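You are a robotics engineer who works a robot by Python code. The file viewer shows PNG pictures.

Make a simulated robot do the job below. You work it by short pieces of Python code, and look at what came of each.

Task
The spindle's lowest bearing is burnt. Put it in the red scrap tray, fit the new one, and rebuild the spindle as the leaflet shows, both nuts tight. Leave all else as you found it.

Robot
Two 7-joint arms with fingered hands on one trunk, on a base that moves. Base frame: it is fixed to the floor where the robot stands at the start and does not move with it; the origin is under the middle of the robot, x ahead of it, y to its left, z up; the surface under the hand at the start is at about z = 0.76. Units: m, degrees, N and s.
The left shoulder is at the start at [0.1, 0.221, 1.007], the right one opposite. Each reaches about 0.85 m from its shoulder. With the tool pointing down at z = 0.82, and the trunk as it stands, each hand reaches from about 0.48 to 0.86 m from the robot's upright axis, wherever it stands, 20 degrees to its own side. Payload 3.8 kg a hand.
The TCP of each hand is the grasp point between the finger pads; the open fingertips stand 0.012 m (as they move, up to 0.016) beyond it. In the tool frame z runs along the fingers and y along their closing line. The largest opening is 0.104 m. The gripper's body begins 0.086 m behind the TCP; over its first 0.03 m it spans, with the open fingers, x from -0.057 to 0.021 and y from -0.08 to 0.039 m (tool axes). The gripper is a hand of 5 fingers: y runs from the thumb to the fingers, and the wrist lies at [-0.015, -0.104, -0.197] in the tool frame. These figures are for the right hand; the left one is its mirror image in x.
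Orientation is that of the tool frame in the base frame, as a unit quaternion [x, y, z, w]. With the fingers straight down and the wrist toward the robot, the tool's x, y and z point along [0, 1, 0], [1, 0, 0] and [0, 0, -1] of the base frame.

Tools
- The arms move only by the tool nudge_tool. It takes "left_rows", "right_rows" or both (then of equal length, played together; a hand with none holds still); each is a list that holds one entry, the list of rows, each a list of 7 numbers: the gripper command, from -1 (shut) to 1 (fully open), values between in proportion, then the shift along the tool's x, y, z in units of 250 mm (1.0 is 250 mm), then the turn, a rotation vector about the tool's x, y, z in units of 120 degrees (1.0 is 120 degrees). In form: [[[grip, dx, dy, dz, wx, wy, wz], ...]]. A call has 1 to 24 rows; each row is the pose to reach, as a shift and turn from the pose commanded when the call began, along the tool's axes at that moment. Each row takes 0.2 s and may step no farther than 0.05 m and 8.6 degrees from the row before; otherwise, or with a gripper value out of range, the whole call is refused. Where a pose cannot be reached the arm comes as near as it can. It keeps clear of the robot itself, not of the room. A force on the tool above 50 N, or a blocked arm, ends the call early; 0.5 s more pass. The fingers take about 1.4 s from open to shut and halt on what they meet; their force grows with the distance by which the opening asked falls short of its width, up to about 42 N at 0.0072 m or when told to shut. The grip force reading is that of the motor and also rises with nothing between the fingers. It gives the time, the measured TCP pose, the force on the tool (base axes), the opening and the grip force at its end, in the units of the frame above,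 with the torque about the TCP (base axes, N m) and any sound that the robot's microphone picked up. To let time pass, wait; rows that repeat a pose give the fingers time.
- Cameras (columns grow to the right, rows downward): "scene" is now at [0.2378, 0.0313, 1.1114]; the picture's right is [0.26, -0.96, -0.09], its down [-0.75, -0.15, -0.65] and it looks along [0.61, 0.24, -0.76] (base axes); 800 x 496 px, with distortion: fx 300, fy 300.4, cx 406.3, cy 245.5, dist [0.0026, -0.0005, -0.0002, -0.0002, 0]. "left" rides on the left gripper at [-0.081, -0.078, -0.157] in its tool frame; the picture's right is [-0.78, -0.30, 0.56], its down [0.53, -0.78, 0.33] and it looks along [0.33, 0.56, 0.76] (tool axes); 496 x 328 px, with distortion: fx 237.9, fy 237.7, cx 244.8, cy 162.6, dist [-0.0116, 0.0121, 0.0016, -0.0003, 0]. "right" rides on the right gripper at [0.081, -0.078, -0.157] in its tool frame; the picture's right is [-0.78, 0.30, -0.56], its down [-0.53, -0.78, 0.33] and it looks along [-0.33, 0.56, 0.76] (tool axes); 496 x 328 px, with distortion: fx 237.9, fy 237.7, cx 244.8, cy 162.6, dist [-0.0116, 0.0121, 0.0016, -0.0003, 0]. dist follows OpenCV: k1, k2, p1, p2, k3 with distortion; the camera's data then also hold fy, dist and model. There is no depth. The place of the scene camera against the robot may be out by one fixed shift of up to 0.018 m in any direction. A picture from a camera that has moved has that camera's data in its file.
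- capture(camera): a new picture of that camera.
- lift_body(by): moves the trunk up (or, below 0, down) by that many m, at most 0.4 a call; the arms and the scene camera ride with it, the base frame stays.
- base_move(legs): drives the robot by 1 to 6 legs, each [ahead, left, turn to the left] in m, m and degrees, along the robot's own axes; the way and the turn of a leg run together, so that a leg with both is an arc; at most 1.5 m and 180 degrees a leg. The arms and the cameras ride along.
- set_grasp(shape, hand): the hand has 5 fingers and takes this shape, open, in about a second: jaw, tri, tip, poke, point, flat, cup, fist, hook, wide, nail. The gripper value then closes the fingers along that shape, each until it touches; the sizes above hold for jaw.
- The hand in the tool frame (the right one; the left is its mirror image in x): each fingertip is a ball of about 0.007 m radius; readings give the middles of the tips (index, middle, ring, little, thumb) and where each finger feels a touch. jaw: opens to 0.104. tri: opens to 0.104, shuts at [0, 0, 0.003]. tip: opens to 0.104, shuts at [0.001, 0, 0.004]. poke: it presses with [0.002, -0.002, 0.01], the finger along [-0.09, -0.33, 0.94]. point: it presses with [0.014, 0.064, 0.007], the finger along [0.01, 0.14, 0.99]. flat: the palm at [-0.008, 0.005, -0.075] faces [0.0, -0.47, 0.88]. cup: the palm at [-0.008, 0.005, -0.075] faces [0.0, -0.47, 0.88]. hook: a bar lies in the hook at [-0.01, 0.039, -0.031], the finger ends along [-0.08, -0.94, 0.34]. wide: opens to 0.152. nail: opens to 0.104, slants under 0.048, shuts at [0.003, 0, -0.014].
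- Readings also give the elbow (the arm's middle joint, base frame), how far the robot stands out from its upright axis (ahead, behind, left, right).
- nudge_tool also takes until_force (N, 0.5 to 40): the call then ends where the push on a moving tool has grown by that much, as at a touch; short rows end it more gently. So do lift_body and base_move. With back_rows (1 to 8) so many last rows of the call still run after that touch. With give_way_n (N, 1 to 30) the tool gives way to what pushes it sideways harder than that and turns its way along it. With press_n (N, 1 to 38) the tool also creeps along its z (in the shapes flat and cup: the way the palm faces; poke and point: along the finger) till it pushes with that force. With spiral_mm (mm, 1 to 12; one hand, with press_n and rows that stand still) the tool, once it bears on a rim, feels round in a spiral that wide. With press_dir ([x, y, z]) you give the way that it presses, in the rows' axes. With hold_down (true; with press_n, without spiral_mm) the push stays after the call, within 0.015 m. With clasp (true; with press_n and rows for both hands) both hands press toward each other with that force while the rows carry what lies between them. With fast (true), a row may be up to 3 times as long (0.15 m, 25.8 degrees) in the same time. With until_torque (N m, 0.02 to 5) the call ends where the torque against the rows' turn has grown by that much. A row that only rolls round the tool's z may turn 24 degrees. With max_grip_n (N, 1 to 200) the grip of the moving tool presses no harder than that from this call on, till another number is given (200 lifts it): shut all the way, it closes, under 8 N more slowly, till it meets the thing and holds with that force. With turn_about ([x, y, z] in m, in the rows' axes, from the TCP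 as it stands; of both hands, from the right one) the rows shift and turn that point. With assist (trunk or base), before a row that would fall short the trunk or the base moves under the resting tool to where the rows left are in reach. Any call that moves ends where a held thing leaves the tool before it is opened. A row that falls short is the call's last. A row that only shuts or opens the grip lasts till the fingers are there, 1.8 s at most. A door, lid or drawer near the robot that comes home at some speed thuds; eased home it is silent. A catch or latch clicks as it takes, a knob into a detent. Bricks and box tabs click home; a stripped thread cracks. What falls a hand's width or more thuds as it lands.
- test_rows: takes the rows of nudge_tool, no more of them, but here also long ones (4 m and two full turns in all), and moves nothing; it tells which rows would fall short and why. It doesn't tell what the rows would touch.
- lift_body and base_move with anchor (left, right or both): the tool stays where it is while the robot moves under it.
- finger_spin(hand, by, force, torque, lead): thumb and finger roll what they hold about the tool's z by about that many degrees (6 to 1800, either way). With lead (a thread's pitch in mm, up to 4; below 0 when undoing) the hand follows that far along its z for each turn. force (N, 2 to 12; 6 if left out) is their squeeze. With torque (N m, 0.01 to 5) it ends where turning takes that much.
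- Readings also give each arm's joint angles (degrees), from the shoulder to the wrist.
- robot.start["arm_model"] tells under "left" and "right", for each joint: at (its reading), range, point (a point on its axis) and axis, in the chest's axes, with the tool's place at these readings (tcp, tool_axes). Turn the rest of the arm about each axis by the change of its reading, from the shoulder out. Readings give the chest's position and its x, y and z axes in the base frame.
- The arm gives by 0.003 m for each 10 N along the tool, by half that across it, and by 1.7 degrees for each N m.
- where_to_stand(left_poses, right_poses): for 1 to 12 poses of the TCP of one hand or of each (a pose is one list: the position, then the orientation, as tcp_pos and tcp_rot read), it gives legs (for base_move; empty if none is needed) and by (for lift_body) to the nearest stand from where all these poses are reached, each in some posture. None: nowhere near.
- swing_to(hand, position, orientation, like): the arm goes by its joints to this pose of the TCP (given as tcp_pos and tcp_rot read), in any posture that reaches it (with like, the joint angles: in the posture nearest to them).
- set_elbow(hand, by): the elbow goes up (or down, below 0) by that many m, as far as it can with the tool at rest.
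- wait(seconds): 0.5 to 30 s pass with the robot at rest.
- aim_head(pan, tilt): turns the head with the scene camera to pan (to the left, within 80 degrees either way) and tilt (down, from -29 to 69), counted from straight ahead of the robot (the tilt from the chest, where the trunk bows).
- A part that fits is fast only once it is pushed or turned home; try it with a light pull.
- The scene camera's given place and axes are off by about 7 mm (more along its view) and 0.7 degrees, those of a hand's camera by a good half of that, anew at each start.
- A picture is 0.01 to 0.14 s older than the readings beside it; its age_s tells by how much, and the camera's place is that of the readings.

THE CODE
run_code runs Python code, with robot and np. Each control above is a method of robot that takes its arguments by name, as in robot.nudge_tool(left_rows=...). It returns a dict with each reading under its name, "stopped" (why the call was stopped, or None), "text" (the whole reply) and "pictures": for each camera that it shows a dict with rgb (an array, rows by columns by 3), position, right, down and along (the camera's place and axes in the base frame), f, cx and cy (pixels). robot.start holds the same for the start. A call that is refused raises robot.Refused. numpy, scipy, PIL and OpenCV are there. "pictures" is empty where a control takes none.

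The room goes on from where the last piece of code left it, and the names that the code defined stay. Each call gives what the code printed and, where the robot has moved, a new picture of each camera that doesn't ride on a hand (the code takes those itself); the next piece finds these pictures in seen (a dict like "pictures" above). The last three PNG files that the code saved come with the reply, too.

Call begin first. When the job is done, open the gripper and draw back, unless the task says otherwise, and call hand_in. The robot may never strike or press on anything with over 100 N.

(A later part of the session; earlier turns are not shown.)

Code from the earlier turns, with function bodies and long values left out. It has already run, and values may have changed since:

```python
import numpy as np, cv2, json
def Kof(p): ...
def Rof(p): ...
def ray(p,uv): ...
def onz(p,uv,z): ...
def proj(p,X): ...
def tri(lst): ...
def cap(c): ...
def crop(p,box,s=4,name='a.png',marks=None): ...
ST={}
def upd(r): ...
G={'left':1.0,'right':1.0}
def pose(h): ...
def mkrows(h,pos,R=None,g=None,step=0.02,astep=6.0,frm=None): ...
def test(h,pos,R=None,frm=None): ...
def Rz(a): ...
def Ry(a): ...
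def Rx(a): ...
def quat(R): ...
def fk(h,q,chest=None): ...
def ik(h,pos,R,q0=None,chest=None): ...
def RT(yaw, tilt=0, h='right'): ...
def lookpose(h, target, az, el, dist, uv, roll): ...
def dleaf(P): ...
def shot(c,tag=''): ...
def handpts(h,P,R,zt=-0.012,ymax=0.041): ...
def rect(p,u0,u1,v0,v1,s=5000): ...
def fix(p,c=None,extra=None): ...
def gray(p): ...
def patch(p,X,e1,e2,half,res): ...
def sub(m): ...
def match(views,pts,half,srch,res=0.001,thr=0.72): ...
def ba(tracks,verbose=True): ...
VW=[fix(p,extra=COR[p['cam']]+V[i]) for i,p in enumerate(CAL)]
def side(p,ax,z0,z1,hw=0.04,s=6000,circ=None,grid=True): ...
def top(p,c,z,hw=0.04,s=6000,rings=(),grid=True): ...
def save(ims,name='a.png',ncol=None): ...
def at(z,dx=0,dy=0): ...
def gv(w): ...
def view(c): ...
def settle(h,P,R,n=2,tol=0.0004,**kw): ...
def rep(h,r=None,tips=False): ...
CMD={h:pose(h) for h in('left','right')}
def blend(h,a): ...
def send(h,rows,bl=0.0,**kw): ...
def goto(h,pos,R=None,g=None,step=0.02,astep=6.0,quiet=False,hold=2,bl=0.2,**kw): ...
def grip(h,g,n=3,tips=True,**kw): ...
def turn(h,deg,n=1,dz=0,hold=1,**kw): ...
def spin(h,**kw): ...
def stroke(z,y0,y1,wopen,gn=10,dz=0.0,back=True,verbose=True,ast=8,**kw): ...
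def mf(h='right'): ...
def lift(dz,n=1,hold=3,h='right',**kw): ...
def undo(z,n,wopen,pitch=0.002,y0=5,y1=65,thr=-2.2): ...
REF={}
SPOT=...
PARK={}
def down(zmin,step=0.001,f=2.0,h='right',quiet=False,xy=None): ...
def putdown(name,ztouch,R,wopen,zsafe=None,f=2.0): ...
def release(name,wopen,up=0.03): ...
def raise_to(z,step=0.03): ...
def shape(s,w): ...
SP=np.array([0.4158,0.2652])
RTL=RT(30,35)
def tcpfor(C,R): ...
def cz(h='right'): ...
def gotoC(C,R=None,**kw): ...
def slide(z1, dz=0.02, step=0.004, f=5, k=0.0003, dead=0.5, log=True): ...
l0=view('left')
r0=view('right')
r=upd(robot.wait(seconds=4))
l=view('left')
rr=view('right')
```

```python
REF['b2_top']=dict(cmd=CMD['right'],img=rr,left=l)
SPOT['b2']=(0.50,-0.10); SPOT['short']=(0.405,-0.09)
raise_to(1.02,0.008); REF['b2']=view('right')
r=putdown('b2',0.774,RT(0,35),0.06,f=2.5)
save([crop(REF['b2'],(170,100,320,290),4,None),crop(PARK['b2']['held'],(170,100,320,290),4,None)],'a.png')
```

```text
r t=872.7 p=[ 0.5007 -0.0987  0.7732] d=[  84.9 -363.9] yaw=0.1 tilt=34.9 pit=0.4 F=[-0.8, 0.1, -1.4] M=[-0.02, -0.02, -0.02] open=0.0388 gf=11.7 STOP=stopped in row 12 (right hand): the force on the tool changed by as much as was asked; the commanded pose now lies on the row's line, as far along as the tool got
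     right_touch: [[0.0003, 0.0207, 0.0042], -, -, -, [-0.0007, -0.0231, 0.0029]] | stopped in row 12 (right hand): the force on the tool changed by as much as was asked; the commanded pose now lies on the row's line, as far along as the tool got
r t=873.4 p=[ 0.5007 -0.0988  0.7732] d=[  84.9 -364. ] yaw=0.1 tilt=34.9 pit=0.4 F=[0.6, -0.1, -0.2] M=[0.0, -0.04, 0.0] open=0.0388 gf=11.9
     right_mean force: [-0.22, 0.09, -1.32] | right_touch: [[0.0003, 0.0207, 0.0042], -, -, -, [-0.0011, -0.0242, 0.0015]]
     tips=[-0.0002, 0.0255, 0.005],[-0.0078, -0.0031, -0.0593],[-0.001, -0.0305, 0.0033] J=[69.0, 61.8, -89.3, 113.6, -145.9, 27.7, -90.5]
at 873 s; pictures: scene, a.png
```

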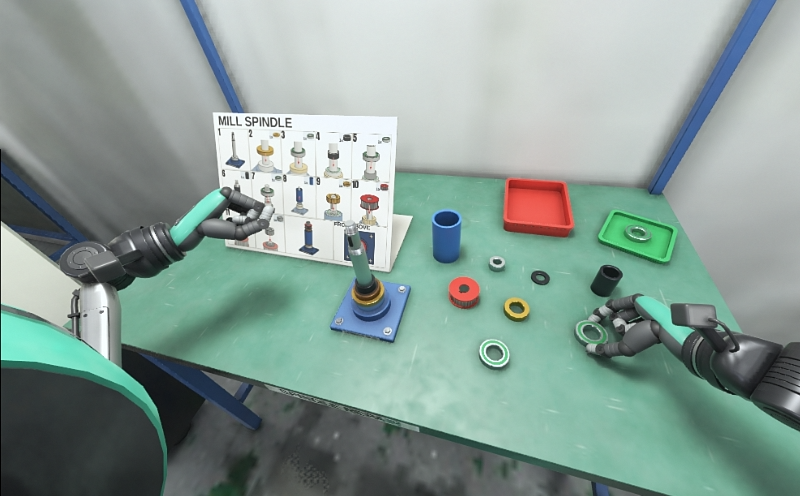

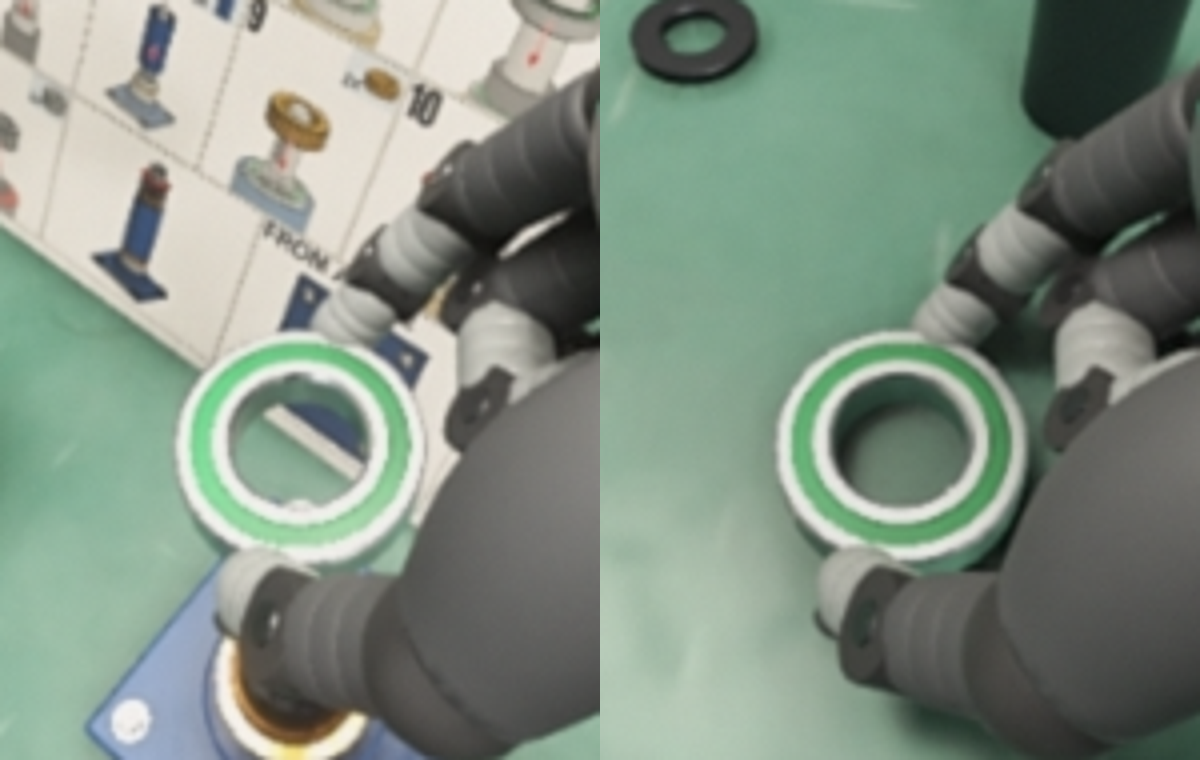

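```python
def seat(ft=0.2,n=5,d=0.0007):
    for k in range(n):
        if mf()[2]>ft: break
        r=lift(-d,hold=4); print('  seat',pose('right')[0][2],mf(),ST['right_moment'])
seat(0.0); PARK['b2']['P']=CMD['right'][0].copy()
release('b2',0.06,up=0.035)
raise_to(1.02)
gotoC(at(1.02),RTL,step=0.03,g=gv(0.05))
gotoC(at(0.99),RTL,step=0.01)
gotoC(at(0.839),RTL,step=0.005,until_force=3)
grip('right',-1,max_grip_n=10,n=4)
REF['short_on']=dict(cmd=CMD['right'],img=view('right'))
l=view('left'); rr=view('right')
save([side(l,SP,0.79,1.0,0.06,4000),crop(rr,(150,60,330,290),4,None)],'a.png')
```

```text
seat 0.7729 [-0.01 -0.1   0.38] [0.02, 0.06, 0.01]
r t=876.2 p=[ 0.5003 -0.099   0.7727] d=[  84.5 -364.2] yaw=0.0 tilt=35.0 pit=0.3 F=[0.1, -0.7, 0.7] M=[-0.01, 0.01, 0.0] open=0.0635 gf=0.0
     right_mean force: [-0.26, -0.17, 0.45] | right_touch: [-, -, -, -, [-0.005, -0.0424, 0.0113]]
r t=877.9 p=[ 0.5007 -0.0999  0.8074] d=[  84.9 -365.1] yaw=0.0 tilt=35.0 pit=0.3 F=[0.4, -0.2, 0.0] M=[-0.01, -0.05, -0.01] open=0.0625 gf=0.0
     right_mean force: [-0.09, 0.15, -0.47]
r t=883.3 p=[0.4167 0.2624 1.0236] d=[ 0.9 -2.8] yaw=29.8 tilt=34.9 pit=-0.3 F=[-0.9, -0.5, 0.4] M=[0.0, 0.01, 0.0] open=0.0501 gf=0.0
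     right_mean force: [0.3, 0.55, -0.1]
r t=884.7 p=[0.4162 0.2633 0.9926] d=[ 0.4 -1.9] yaw=29.8 tilt=35.0 pit=-0.2 F=[0.2, 0.2, 0.5] M=[0.01, 0.03, -0.01] open=0.0501 gf=0.0
     right_mean force: [0.16, 0.11, -0.16]
r t=892.0 p=[0.4179 0.2649 0.8416] d=[ 2.1 -0.3] yaw=29.8 tilt=35.0 pit=-0.2 F=[-0.4, 0.5, 0.6] M=[-0.03, 0.02, -0.04] open=0.0501 gf=0.1
     right_mean force: [-0.17, 0.15, 0.33]
r t=894.1 p=[0.4179 0.265  0.8416] d=[ 2.1 -0.2] yaw=29.8 tilt=35.0 pit=-0.2 F=[0.6, -0.7, 0.1] M=[-0.01, 0.0, -0.03] open=0.0276 gf=10.1
     right_mean force: [-0.09, 0.1, -0.04] | right_touch: [[0.0011, 0.0146, 0.0046], -, -, -, [-0.0011, -0.0191, 0.0028]]
     tips=[-0.0003, 0.0186, 0.0039],[-0.0086, -0.003, -0.0568],[0.0003, -0.0235, 0.0042] J=[83.9, 5.4, -94.9, 90.0, -128.8, 38.8, -99.6]
at 894 s; pictures: scene, a.png
```

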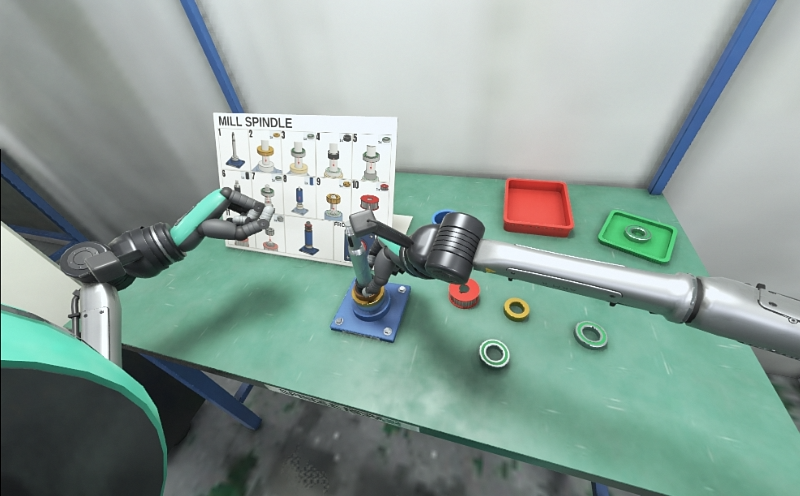

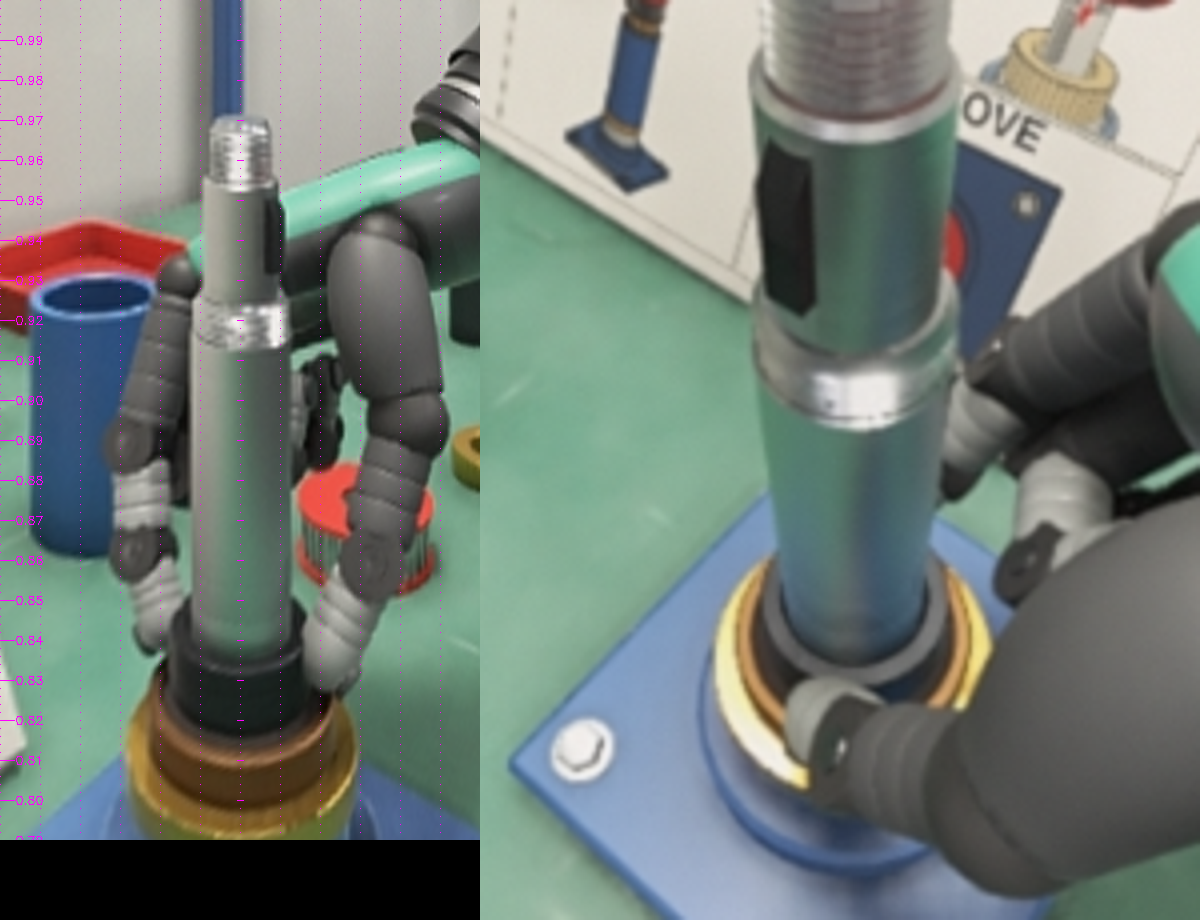

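```python
r=slide(0.852,dz=0.01)
if r is None: r=slide(0.93,dz=0.026)
if r is None: r=slide(0.975,dz=0.045)
l=view('left'); rr=view('right'); REF['short_top']=dict(cmd=CMD['right'],img=rr,left=l)
if r is None:
    raise_to(1.02,0.008); REF['short']=view('right')
    r=putdown('short',0.775,RT(0,35),0.05,f=2.5); seat(0.3)
save([side(l,SP,0.94,1.01,0.04,6000),crop(rr,(170,100,320,290),4,None),crop(PARK['short']['held'],(170,100,320,290),4,None)],'a.png')
```

```text
z 0.8518 cmd d [0.2 0.3] meas [0.6 0.3 0.1] F [-0.24  0.32 -0.41] [0.0, 0.01, 0.02] 0.0275
  z 0.8778 cmd d [0.2 0.3] meas [ 0.6 -0.4 -0. ] F [-0.04  0.27 -0.64] [0.01, 0.01, 0.04] 0.0273
  z 0.9038 cmd d [0.2 0.3] meas [ 1.6 -0.1 -0.8] F [-0.28  0.06 -0.64] [0.01, -0.01, 0.02] 0.0266
  z 0.9298 cmd d [0.2 0.3] meas [-0.1 -0.2  0.9] F [-0.3   0.06 -0.39] [-0.01, -0.01, 0.05] 0.0265
  z 0.9748 cmd d [0.2 0.3] meas [0.2 0.2 0.2] F [ 0.1   0.18 -0.47] [0.02, 0.01, -0.03] 0.0267
r t=928.2 p=[ 0.4075 -0.0898  0.7745] d=[  -8.3 -355. ] yaw=-0.1 tilt=35.2 pit=0.2 F=[0.9, 0.1, 1.3] M=[-0.04, -0.01, 0.01] open=0.0265 gf=10.1 STOP=stopped in row 12 (right hand): the force on the tool changed by as much as was asked; the commanded pose now lies on the row's line, as far along as the tool got
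     right_touch: [[0.0007, 0.0162, 0.004], -, -, -, [0.0001, -0.0173, 0.0024]] | stopped in row 12 (right hand): the force on the tool changed by as much as was asked; the commanded pose now lies on the row's line, as far along as the tool got
r t=928.8 p=[ 0.4067 -0.0887  0.7745] d=[  -9.1 -353.9] yaw=-0.1 tilt=35.2 pit=0.2 F=[1.2, -0.4, 1.9] M=[0.01, 0.02, -0.01] open=0.0265 gf=10.0
     right_mean force: [1.25, -0.71, 1.24] | right_touch: [[0.0012, 0.0159, 0.0042], -, -, -, [-0.0001, -0.0181, 0.0038]]
     tips=[0.0013, 0.0192, 0.0044],[-0.0079, -0.0017, -0.0586],[0.0, -0.0247, 0.0028] J=[52.7, 70.1, -81.4, 131.0, -164.5, 34.5, -78.7]
at 929 s; pictures: scene, a.png
```

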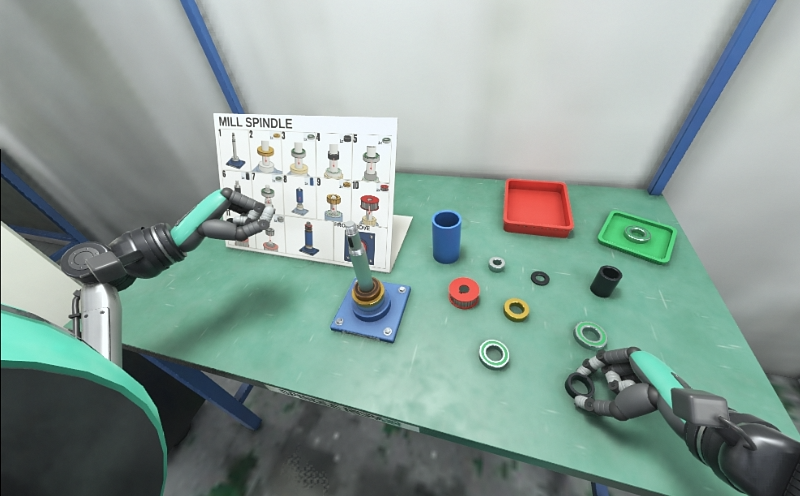

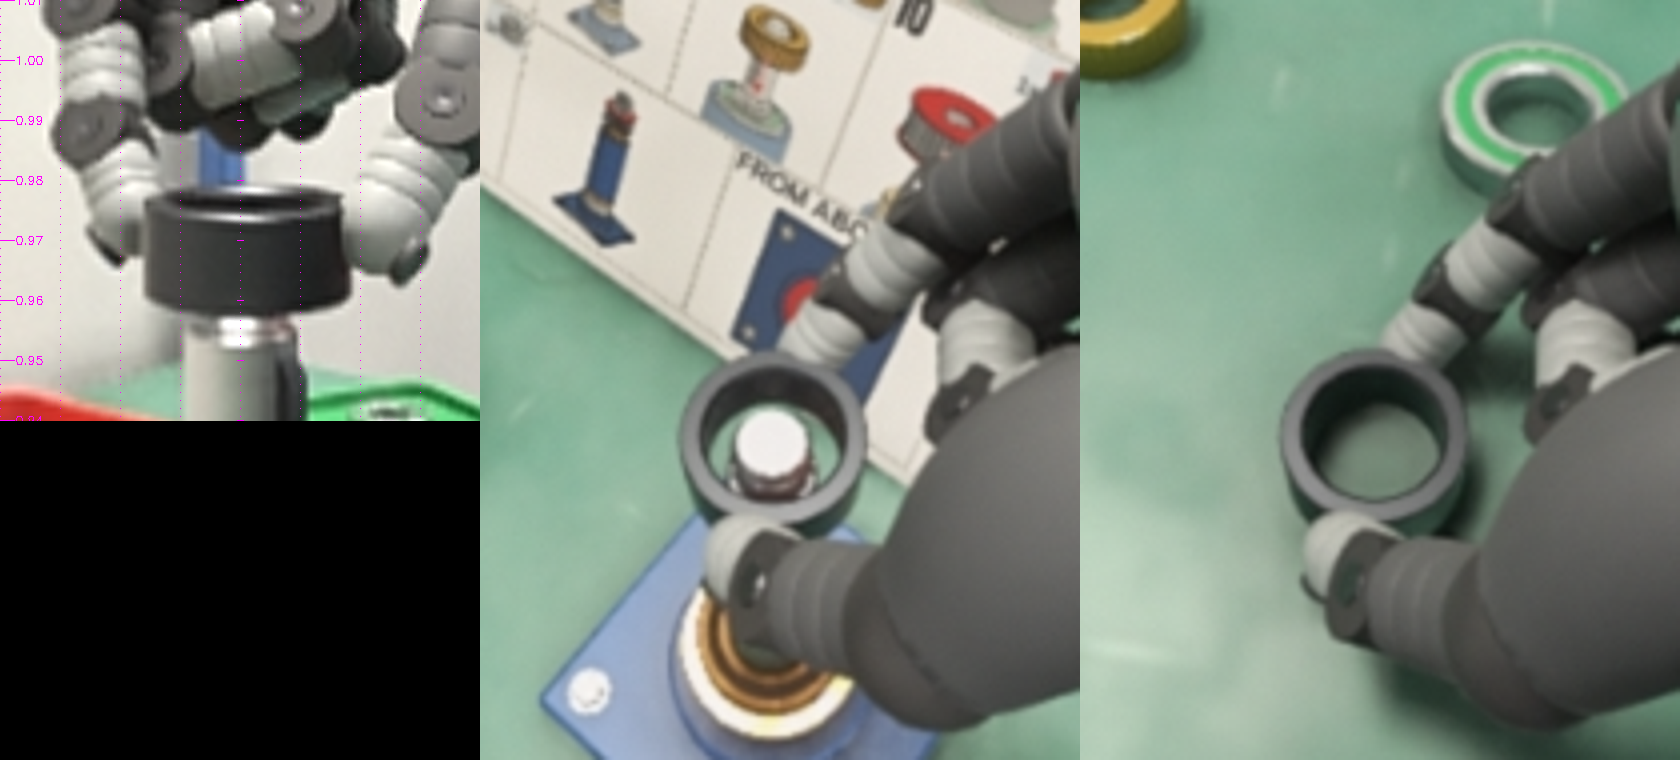

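```python
release('short',0.05,up=0.035)
P=CMD['right'][0].copy(); P[2]=0.90
goto('right',P+[0.02,0.02,0],RT(15,35),step=0.02)
goto('right',[0.43,0.05,1.02],RT(25,35),step=0.025,quiet=True,hold=0,bl=0)
gotoC(at(1.02),RTL,step=0.03,g=gv(0.062)); rep('right',tips=True)
gotoC(at(0.99),RTL,step=0.01)
gotoC(at(0.8245),RTL,step=0.005,until_force=3)
l0=view('left')
grip('right',-1,max_grip_n=12,n=4)
REF['b1_on']=dict(cmd=CMD['right'],img=view('right'))
l=view('left'); rr=view('right')
save([side(l,SP,0.78,1.0,0.06,4000),crop(rr,(150,60,330,290),4,None)],'a.png')
```

```text
r t=930.7 p=[ 0.4064 -0.0885  0.7743] d=[  -9.4 -353.7] yaw=-0.1 tilt=35.1 pit=0.1 F=[0.2, 0.1, 0.6] M=[0.0, -0.01, -0.03] open=0.0497 gf=0.0
     right_mean force: [0.32, -0.03, 0.48]
r t=932.5 p=[ 0.4071 -0.0886  0.8087] d=[  -8.7 -353.8] yaw=-0.1 tilt=35.2 pit=0.2 F=[0.2, -0.8, 0.8] M=[0.0, 0.03, 0.01] open=0.0497 gf=0.0
     right_mean force: [0.04, -0.1, 0.08]
r t=934.2 p=[ 0.4266 -0.0698  0.8991] d=[  10.8 -335. ] yaw=14.8 tilt=34.8 pit=-0.0 F=[0.0, -0.3, -0.6] M=[0.02, 0.0, 0.0] open=0.0497 gf=0.1
     right_mean force: [-0.28, -0.09, 0.43]
r t=938.4 p=[0.4175 0.2666 1.0207] d=[1.7 1.4] yaw=30.2 tilt=35.0 pit=-0.1 F=[0.2, 0.3, -0.6] M=[0.0, 0.03, 0.0] open=0.0619 gf=0.1
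     right_mean force: [0.16, 0.34, -0.1]
r t=938.4 p=[0.4175 0.2666 1.0207] d=[1.7 1.4] yaw=30.2 tilt=35.0 pit=-0.1 F=[0.2, 0.3, -0.6] M=[0.0, 0.03, 0.0] open=0.0619 gf=0.1
     tips=[0.0002, 0.0382, 0.0036],[-0.0093, -0.0036, -0.047],[0.0003, -0.0395, 0.0023] J=[94.8, 4.4, -77.3, 93.6, -112.7, 56.8, -106.3]
r t=939.7 p=[0.4181 0.2657 0.9917] d=[2.3 0.5] yaw=30.2 tilt=35.0 pit=-0.1 F=[0.0, 0.2, -0.9] M=[0.02, -0.01, -0.03] open=0.0619 gf=0.0
     right_mean force: [-0.12, 0.08, 0.12]
r t=947.6 p=[0.4168 0.2642 0.8262] d=[ 1. -1.] yaw=30.2 tilt=35.0 pit=-0.3 F=[-0.6, 0.1, 0.4] M=[0.0, 0.0, -0.02] open=0.0619 gf=0.2
     right_mean force: [-0.41, -0.14, 0.17]
r t=949.9 p=[0.417  0.2644 0.8257] d=[ 1.2 -0.8] yaw=30.2 tilt=35.0 pit=-0.3 F=[0.5, 0.7, 0.0] M=[0.01, 0.0, -0.01] open=0.0393 gf=12.2
     right_mean force: [0.25, 0.07, 0.1] | right_touch: [[0.0, 0.0221, 0.0053], -, -, -, [-0.0012, -0.0243, 0.003]]
     tips=[0.0, 0.0258, 0.004],[-0.0094, -0.0038, -0.0578],[-0.0001, -0.0285, 0.0034] J=[77.8, 5.4, -91.6, 88.6, -131.5, 39.9, -103.9]
at 950 s; pictures: scene, a.png
```

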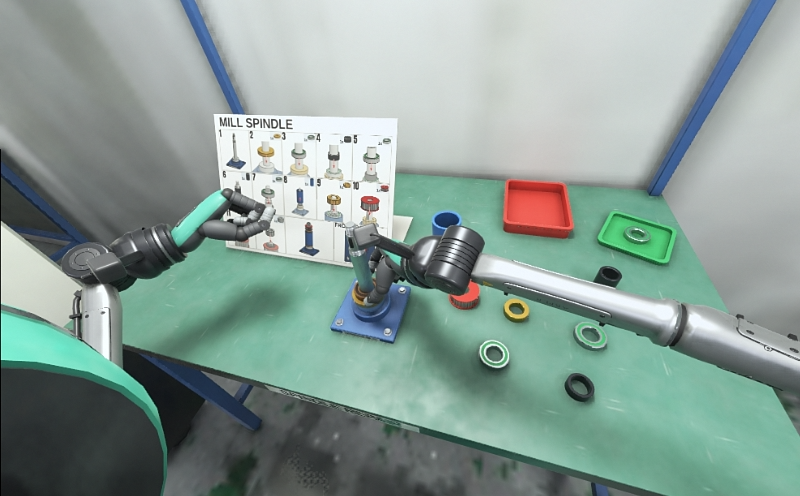

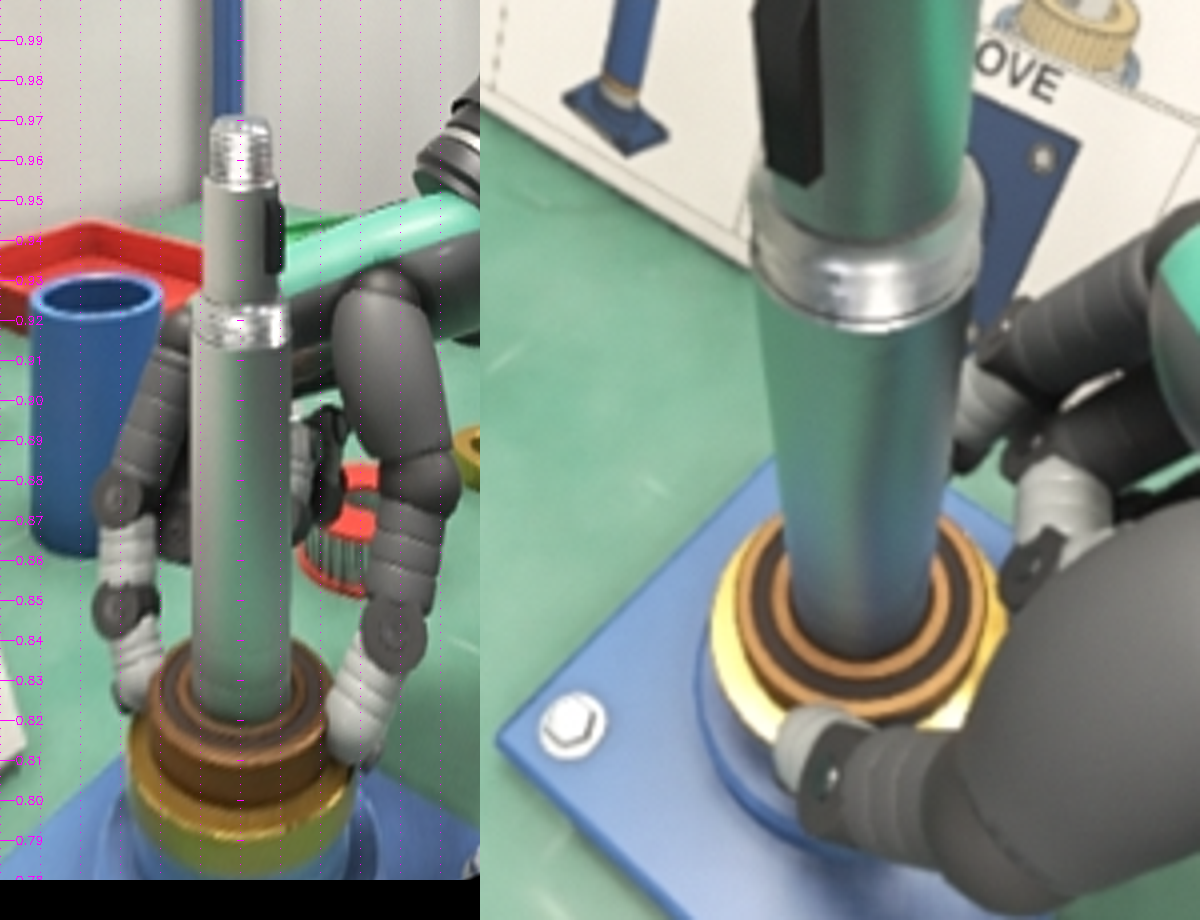

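```python
r=slide(0.838,dz=0.01)
l0=view('left')
if r is None: r=slide(0.93,dz=0.024)
if r is None: r=slide(0.975,dz=0.045)
l=view('left'); rr=view('right'); REF['b1_top']=dict(cmd=CMD['right'],img=rr,left=l)
if r is None:
    raise_to(1.02,0.008); REF['b1']=view('right')
save([side(l0,SP,0.78,0.88,0.04,6000),side(l,SP,0.94,1.01,0.04,6000),crop(rr,(170,100,320,290),4,None)],'a.png')
save([top(VW[17],(0.80,-0.06),0.79,0.22,1500),top(VW[20],(0.80,-0.06),0.79,0.22,1500)],'b.png')
```

```text
z 0.8371 cmd d [-0.   0.1] meas [-0.3 -0.1 -1. ] F [ 0.48  0.35 -1.03] [0.03, 0.0, 0.0] 0.0386
  z 0.838 cmd d [-0.   0.1] meas [-0.3  0.4 -0.8] F [-0.38  0.36 -0.82] [0.02, -0.01, -0.01] 0.0386
  z 0.862 cmd d [-0.   0.1] meas [ 0.7 -0.2 -0.4] F [ 0.02  0.34 -0.71] [0.0, 0.03, -0.02] 0.0381
  z 0.886 cmd d [-0.   0.1] meas [0.9 0.8 0.8] F [-0.4   0.13 -1.06] [0.02, 0.01, -0.02] 0.0381
  z 0.91 cmd d [-0.   0.1] meas [-0.6  0.7  3.1] F [-0.06 -0.21 -1.26] [-0.04, 0.0, 0.01] 0.0381
  z 0.93 cmd d [-0.   0.1] meas [-0.7  0.5  0. ] F [ 0.28  0.   -1.05] [0.04, 0.02, -0.01] 0.038
  z 0.975 cmd d [-0.   0.1] meas [0.3 0.5 0. ] F [-0.23  0.05 -1.03] [0.02, 0.0, 0.0] 0.0386
at 965 s; pictures: scene, a.png, b.png
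```

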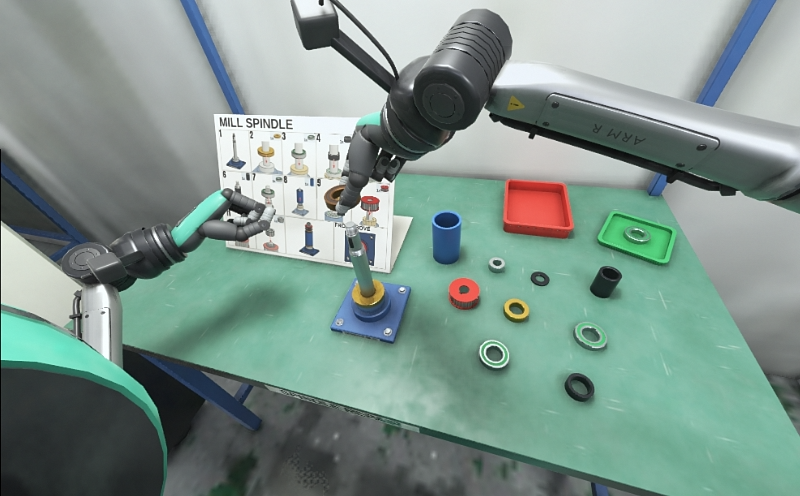

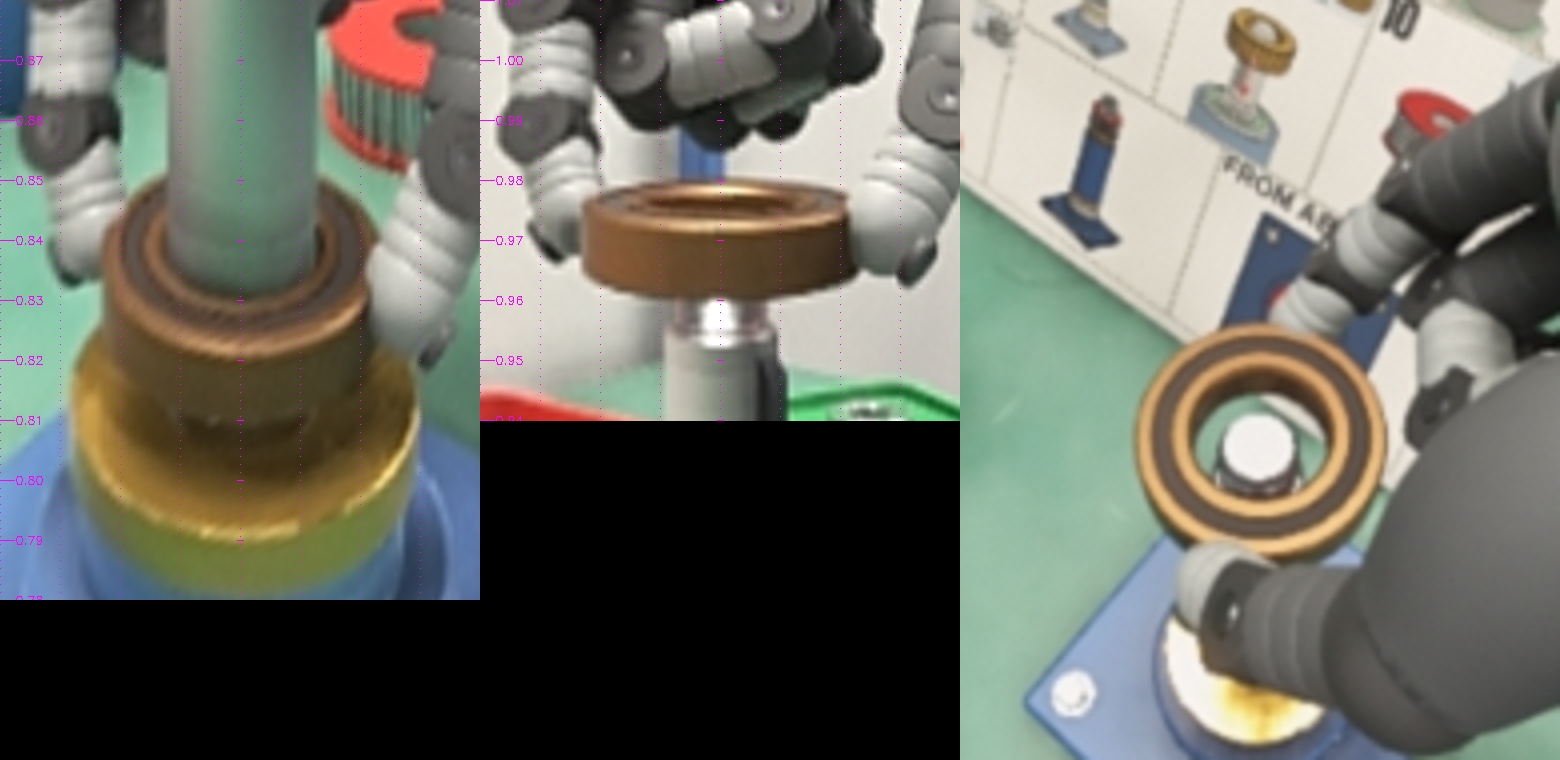

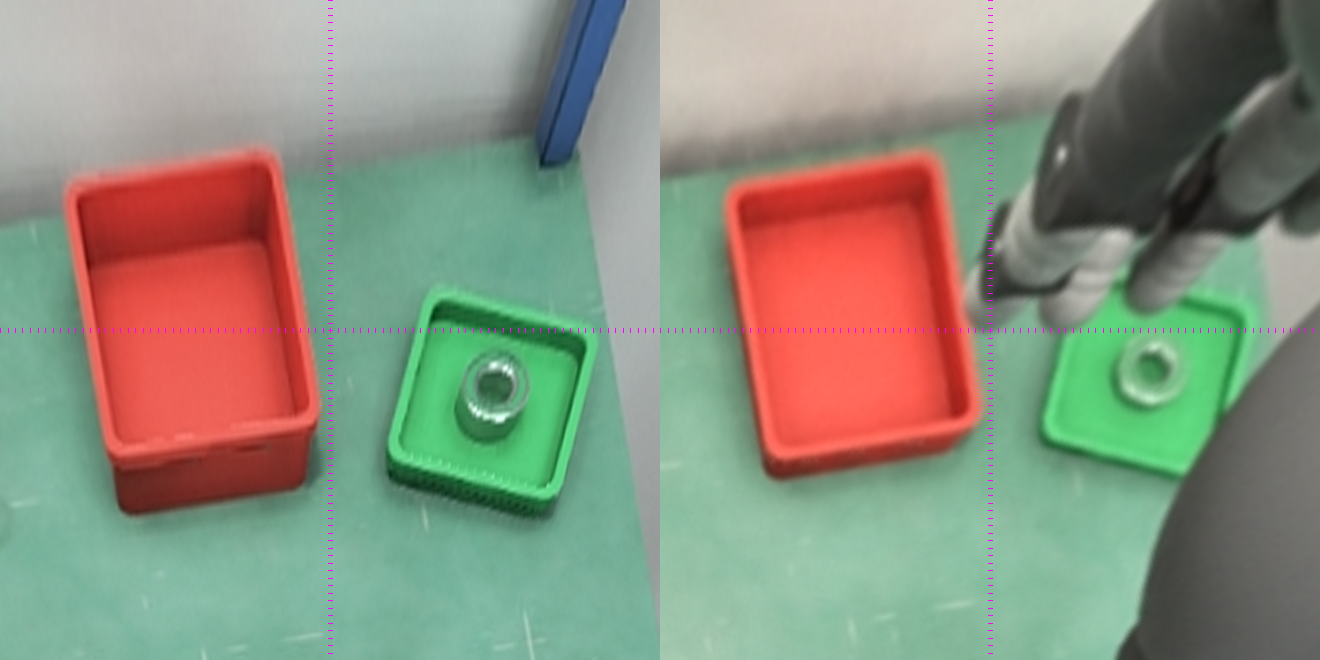

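```python
ch0=(np.array(robot.start['chest position']),np.array(robot.start['chest axes']).T)
for nm,P in(('red',[0.795,0.05,0.776]),('green',[0.79,-0.172,0.776])):
  for yaw,tl in((10,0),(-10,0),(10,35),(-10,35),(-25,35),(-25,20)):
    o=[]
    for ch in(None,ch0):
        q,e,pts=ik('right',np.array(P),RT(yaw,tl),chest=ch); o.append((np.round(q).astype(int).tolist(),round(e,1)))
    print(nm,yaw,tl,o)
print(robot.where_to_stand(right_poses=[[0.795,0.045,0.776]+quat(RT(10,0)),[0.79,-0.172,0.776]+quat(RT(0,0))])['text'])
print(robot.where_to_stand(right_poses=[[0.795,0.05,0.776]+quat(RT(-10,35)),[0.79,-0.172,0.776]+quat(RT(0,0))])['text'])
```

```text
red 10 0 [([85, -14, -86, 11, -116, 37, -155], np.float64(65.3)), ([104, -16, -80, 11, -115, 51, -158], np.float64(15.9))]
red -10 0 [([85, -17, -93, 11, -126, 44, -125], np.float64(72.1)), ([104, -19, -83, 11, -126, 58, -132], np.float64(23.7))]
red 10 35 [([79, -3, -68, 18, -90, 31, -172], np.float64(67.3)), ([97, -4, -63, 17, -90, 45, -172], np.float64(9.0))]
red -10 35 [([82, -9, -97, 11, -80, 21, -143], np.float64(38.6)), ([101, 7, -91, 43, -105, 35, -115], np.float64(0.0))]
red -25 35 [([81, -12, -93, 11, -118, 24, -101], np.float64(29.0)), ([104, 6, -99, 49, -123, 42, -81], np.float64(0.0))]
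red -25 20 [([83, -15, -90, 11, -127, 37, -104], np.float64(48.2)), ([105, -9, -97, 26, -114, 52, -101], np.float64(0.0))]
green 10 0 [([88, 10, -100, 23, -90, 35, -172], np.float64(27.7)), ([106, 24, -93, 48, -100, 50, -162], np.float64(0.0))]
green -10 0 [([85, 1, -82, 11, -119, 41, -150], np.float64(21.4)), ([109, 21, -98, 49, -111, 56, -132], np.float64(0.0))]
green 10 35 [([75, 23, -65, 39, -90, 39, -172], np.float64(77.3)), ([88, 29, -57, 46, -90, 53, -172], np.float64(27.3))]
green -10 35 [([76, 14, -60, 20, -90, 33, -172], np.float64(18.2)), ([95, 35, -79, 57, -93, 38, -142], np.float64(0.0))]
green -25 35 [([80, 16, -86, 27, -95, 24, -134], np.float64(0.0)), ([100, 38, -89, 67, -116, 37, -102], np.float64(0.0))]
green -25 20 [([84, 4, -89, 11, -102, 34, -135], np.float64(3.5)), ([106, 31, -94, 61, -116, 50, -106], np.float64(0.0))]
legs: [[0.075, 0.075, 0.0], [0.0, 0.0, 15.0]]
by: -0.1
legs: [[0.0, 0.0, 15.0]]
by: -0.2
at 965 s; pictures: scene
```

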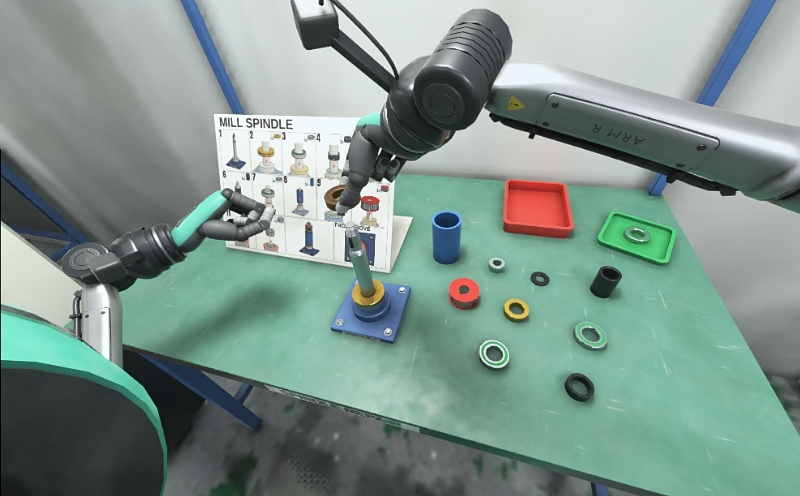

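```python
goto('right',[0.52,0.10,1.02],RT(10,35),step=0.025,quiet=True,hold=0,bl=0)
goto('right',[0.60,0.02,0.95],RT(-20,35),step=0.025)
r=upd(robot.lift_body(by=-0.115,anchor='both')); print(r['stopped']); rep('right',r,True); rep('left',None,True); print(ST['chest position'],ST['left_elbow'],ST['right_elbow'],ST['trunk travel left (down, up)'])
blend('right',1.0); blend('left',1.0)
for P in([0.805,0.055,0.86],[0.805,0.055,0.776]):
    q,e,pts=ik('right',np.array(P),RT(-20,35)); print(np.round(q),e,pts[3])
    print(test('right',P,RT(-20,35)))
```

```text
r t=968.9 p=[0.6005 0.0189 0.9518] d=[ 184.7 -246.3] yaw=-20.0 tilt=34.9 pit=-0.3 F=[0.1, 0.0, -0.8] M=[-0.02, 0.01, 0.03] open=0.0386 gf=11.9
     right_mean force: [0.32, -0.35, -1.22] | right_touch: [[0.0006, 0.0218, 0.0036], -, -, -, [-0.0009, -0.0247, 0.0027]]
None
r t=971.3 p=[0.6003 0.0192 0.9528] d=[ 184.5 -246. ] yaw=-20.3 tilt=34.9 pit=-0.2 F=[-0.4, 0.5, -0.6] M=[-0.01, -0.01, -0.03] open=0.0391 gf=12.1
     right_touch: [[0.0006, 0.0215, 0.0044], -, -, -, [-0.001, -0.0226, 0.0036]]
     tips=[0.0, 0.0258, 0.004],[-0.0091, -0.0026, -0.057],[-0.0007, -0.0288, 0.003] J=[107.0, 32.6, -67.4, 110.2, -126.5, 83.6, -75.0]
l t=971.3 p=[0.4031 0.406  0.9363] d=[-12.7 140.8] yaw=4.8 tilt=-30.0 pit=41.6 F=[-0.1, 0.8, -1.1] M=[-0.02, -0.02, 0.0] open=0.0 gf=0.1
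     tips=[-0.0046, -0.0051, -0.057],[0.0097, -0.007, -0.0567],[-0.0204, 0.0174, -0.0186] J=[1.9, 26.2, 68.0, 126.1, 109.0, -74.4, -10.2]
[0.0697, 0.0003, 1.0023] [0.0408, 0.3754, 0.7482] [0.3672, -0.3561, 0.989] [-0.088, 0.369]
[ 113.    6.  -92.   48. -111.   47.  -96.] 0.0003726026849434346 [ 0.4    -0.2238  1.0059]
every row is in reach
right fingertips at the last pose, as now bent (base frame): [[0.831, 0.049, 0.855], [0.789, 0.019, 0.901], [0.782, 0.003, 0.898], [0.776, -0.008, 0.894], [0.78, 0.067, 0.856]]
[ 106.    6.  -96.   47. -117.   40.  -92.] 0.00039738767553465536 [ 0.3997 -0.2197  0.9677]
every row is in reach
right fingertips at the last pose, as now bent (base frame): [[0.831, 0.049, 0.771], [0.789, 0.019, 0.817], [0.782, 0.003, 0.814], [0.776, -0.008, 0.81], [0.78, 0.067, 0.772]]
at 971 s; pictures: scene
```

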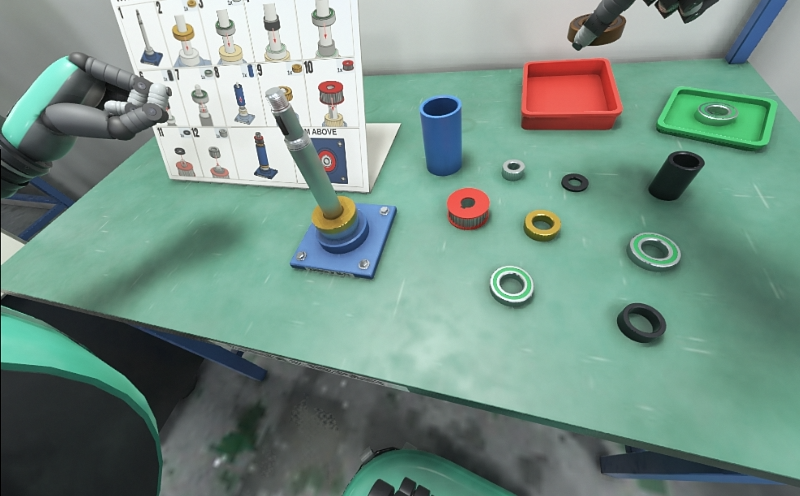

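```python
upd(robot.aim_head(pan=0,tilt=15))
goto('right',[0.76,0.045,0.90],RT(-20,35),step=0.02,quiet=True,hold=0,bl=0)
goto('right',[0.812,0.052,0.83],RT(-20,35),step=0.012)
rr=view('right'); s=view('scene')
save([top(rr,(0.812,0.052),0.79,0.12,3000),crop(s,(300,120,520,330),4,None)],'a.png')
```

```text
r t=977.0 p=[0.8127 0.053  0.8273] d=[ 396.9 -212.2] yaw=-20.2 tilt=35.0 pit=0.1 F=[0.2, 0.1, -0.5] M=[-0.02, 0.0, 0.02] open=0.0395 gf=11.9
     right_mean force: [0.31, 0.59, -1.95] | right_touch: [[-0.0004, 0.0222, 0.0045], -, -, -, [-0.0005, -0.0228, 0.0025]]
at 977 s; pictures: scene, a.png
```

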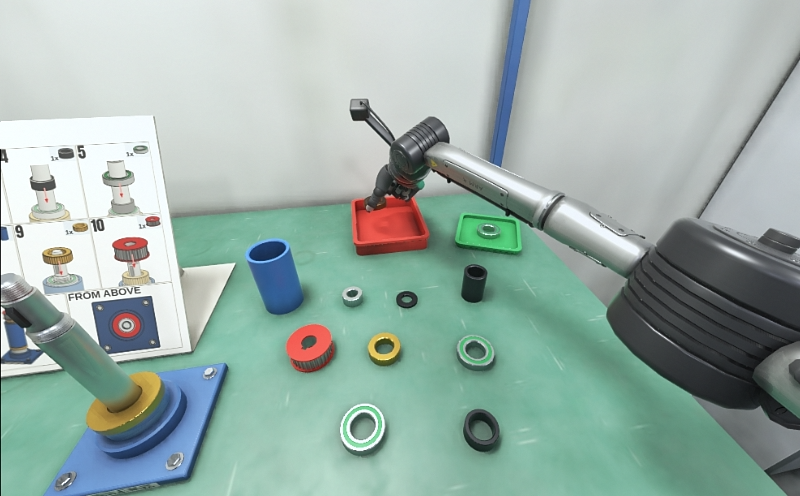

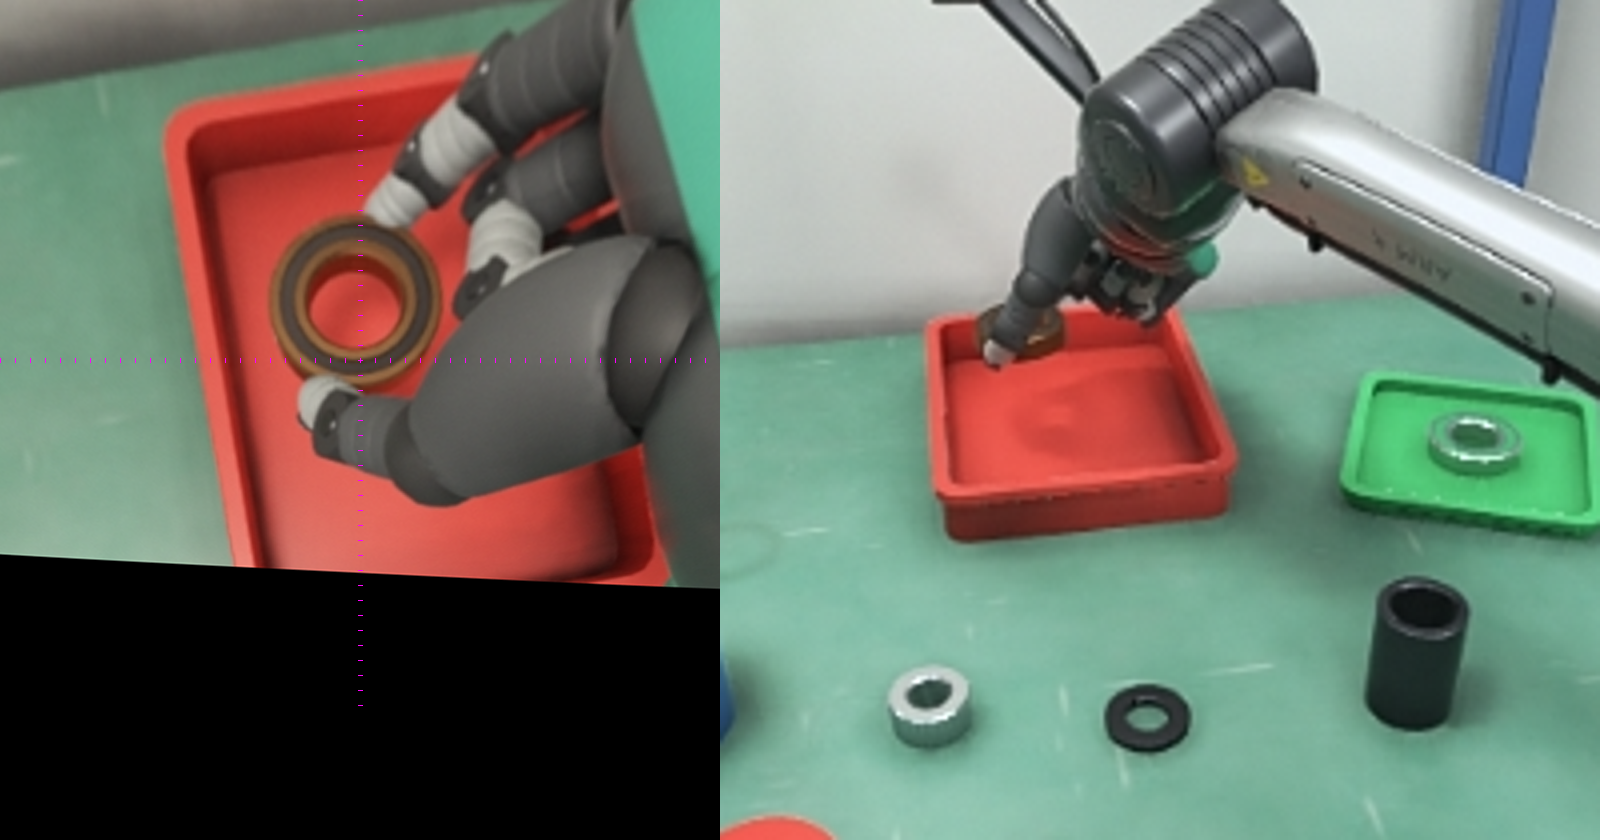

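```python
r=goto('right',[0.812,0.051,0.786],step=0.003,until_force=3)
if not r['stopped']:
    r=down(0.768,0.0008,2.5); r=grip('right',G['right'],n=4); seat(0.0,3)
rr=view('right'); s=view('scene')
save([crop(rr,(120,80,360,300),3,None),crop(s,(320,150,480,280),5,None)],'a.png')
```

```text
r t=980.5 p=[0.8128 0.0504 0.7859] d=[ 397.  -214.8] yaw=-19.7 tilt=35.1 pit=0.1 F=[0.8, 0.1, -0.4] M=[-0.04, 0.0, -0.01] open=0.0395 gf=11.9
     right_mean force: [-0.33, 0.2, -1.14] | right_touch: [[-0.0002, 0.0222, 0.0046], -, -, -, [0.0002, -0.0233, 0.002]]
r t=984.0 p=[0.8123 0.051  0.7767] d=[ 396.5 -214.2] yaw=-19.7 tilt=35.1 pit=0.1 F=[-0.1, -0.2, -0.9] M=[0.0, 0.02, -0.01] open=0.0375 gf=11.8 STOP=stopped in row 15 (right hand): the force on the tool changed by as much as was asked; the commanded pose now lies on the row's line, as far along as the tool got
     right_touch: [[0.0012, 0.0215, 0.0058], -, -, -, [0.0006, -0.0241, 0.0025]] | stopped in row 15 (right hand): the force on the tool changed by as much as was asked; the commanded pose now lies on the row's line, as far along as the tool got
r t=984.8 p=[0.8125 0.051  0.7767] d=[ 396.7 -214.2] yaw=-19.7 tilt=35.1 pit=0.1 F=[0.0, 0.5, -0.1] M=[-0.01, 0.02, 0.0] open=0.0378 gf=12.5
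     right_mean force: [-0.26, 0.11, -0.22] | right_touch: [[0.0005, 0.0217, 0.0049], -, -, -, [0.0, -0.0242, 0.0026]]
     tips=[0.0007, 0.0261, 0.004],[-0.0091, -0.0026, -0.057],[0.0004, -0.0277, 0.003] J=[98.6, 3.8, -75.3, 43.8, -130.0, 45.8, -101.1]
  seat 0.7766 [-0.42  0.36  1.14] [0.01, 0.02, -0.01]
at 986 s; pictures: scene, a.png
```

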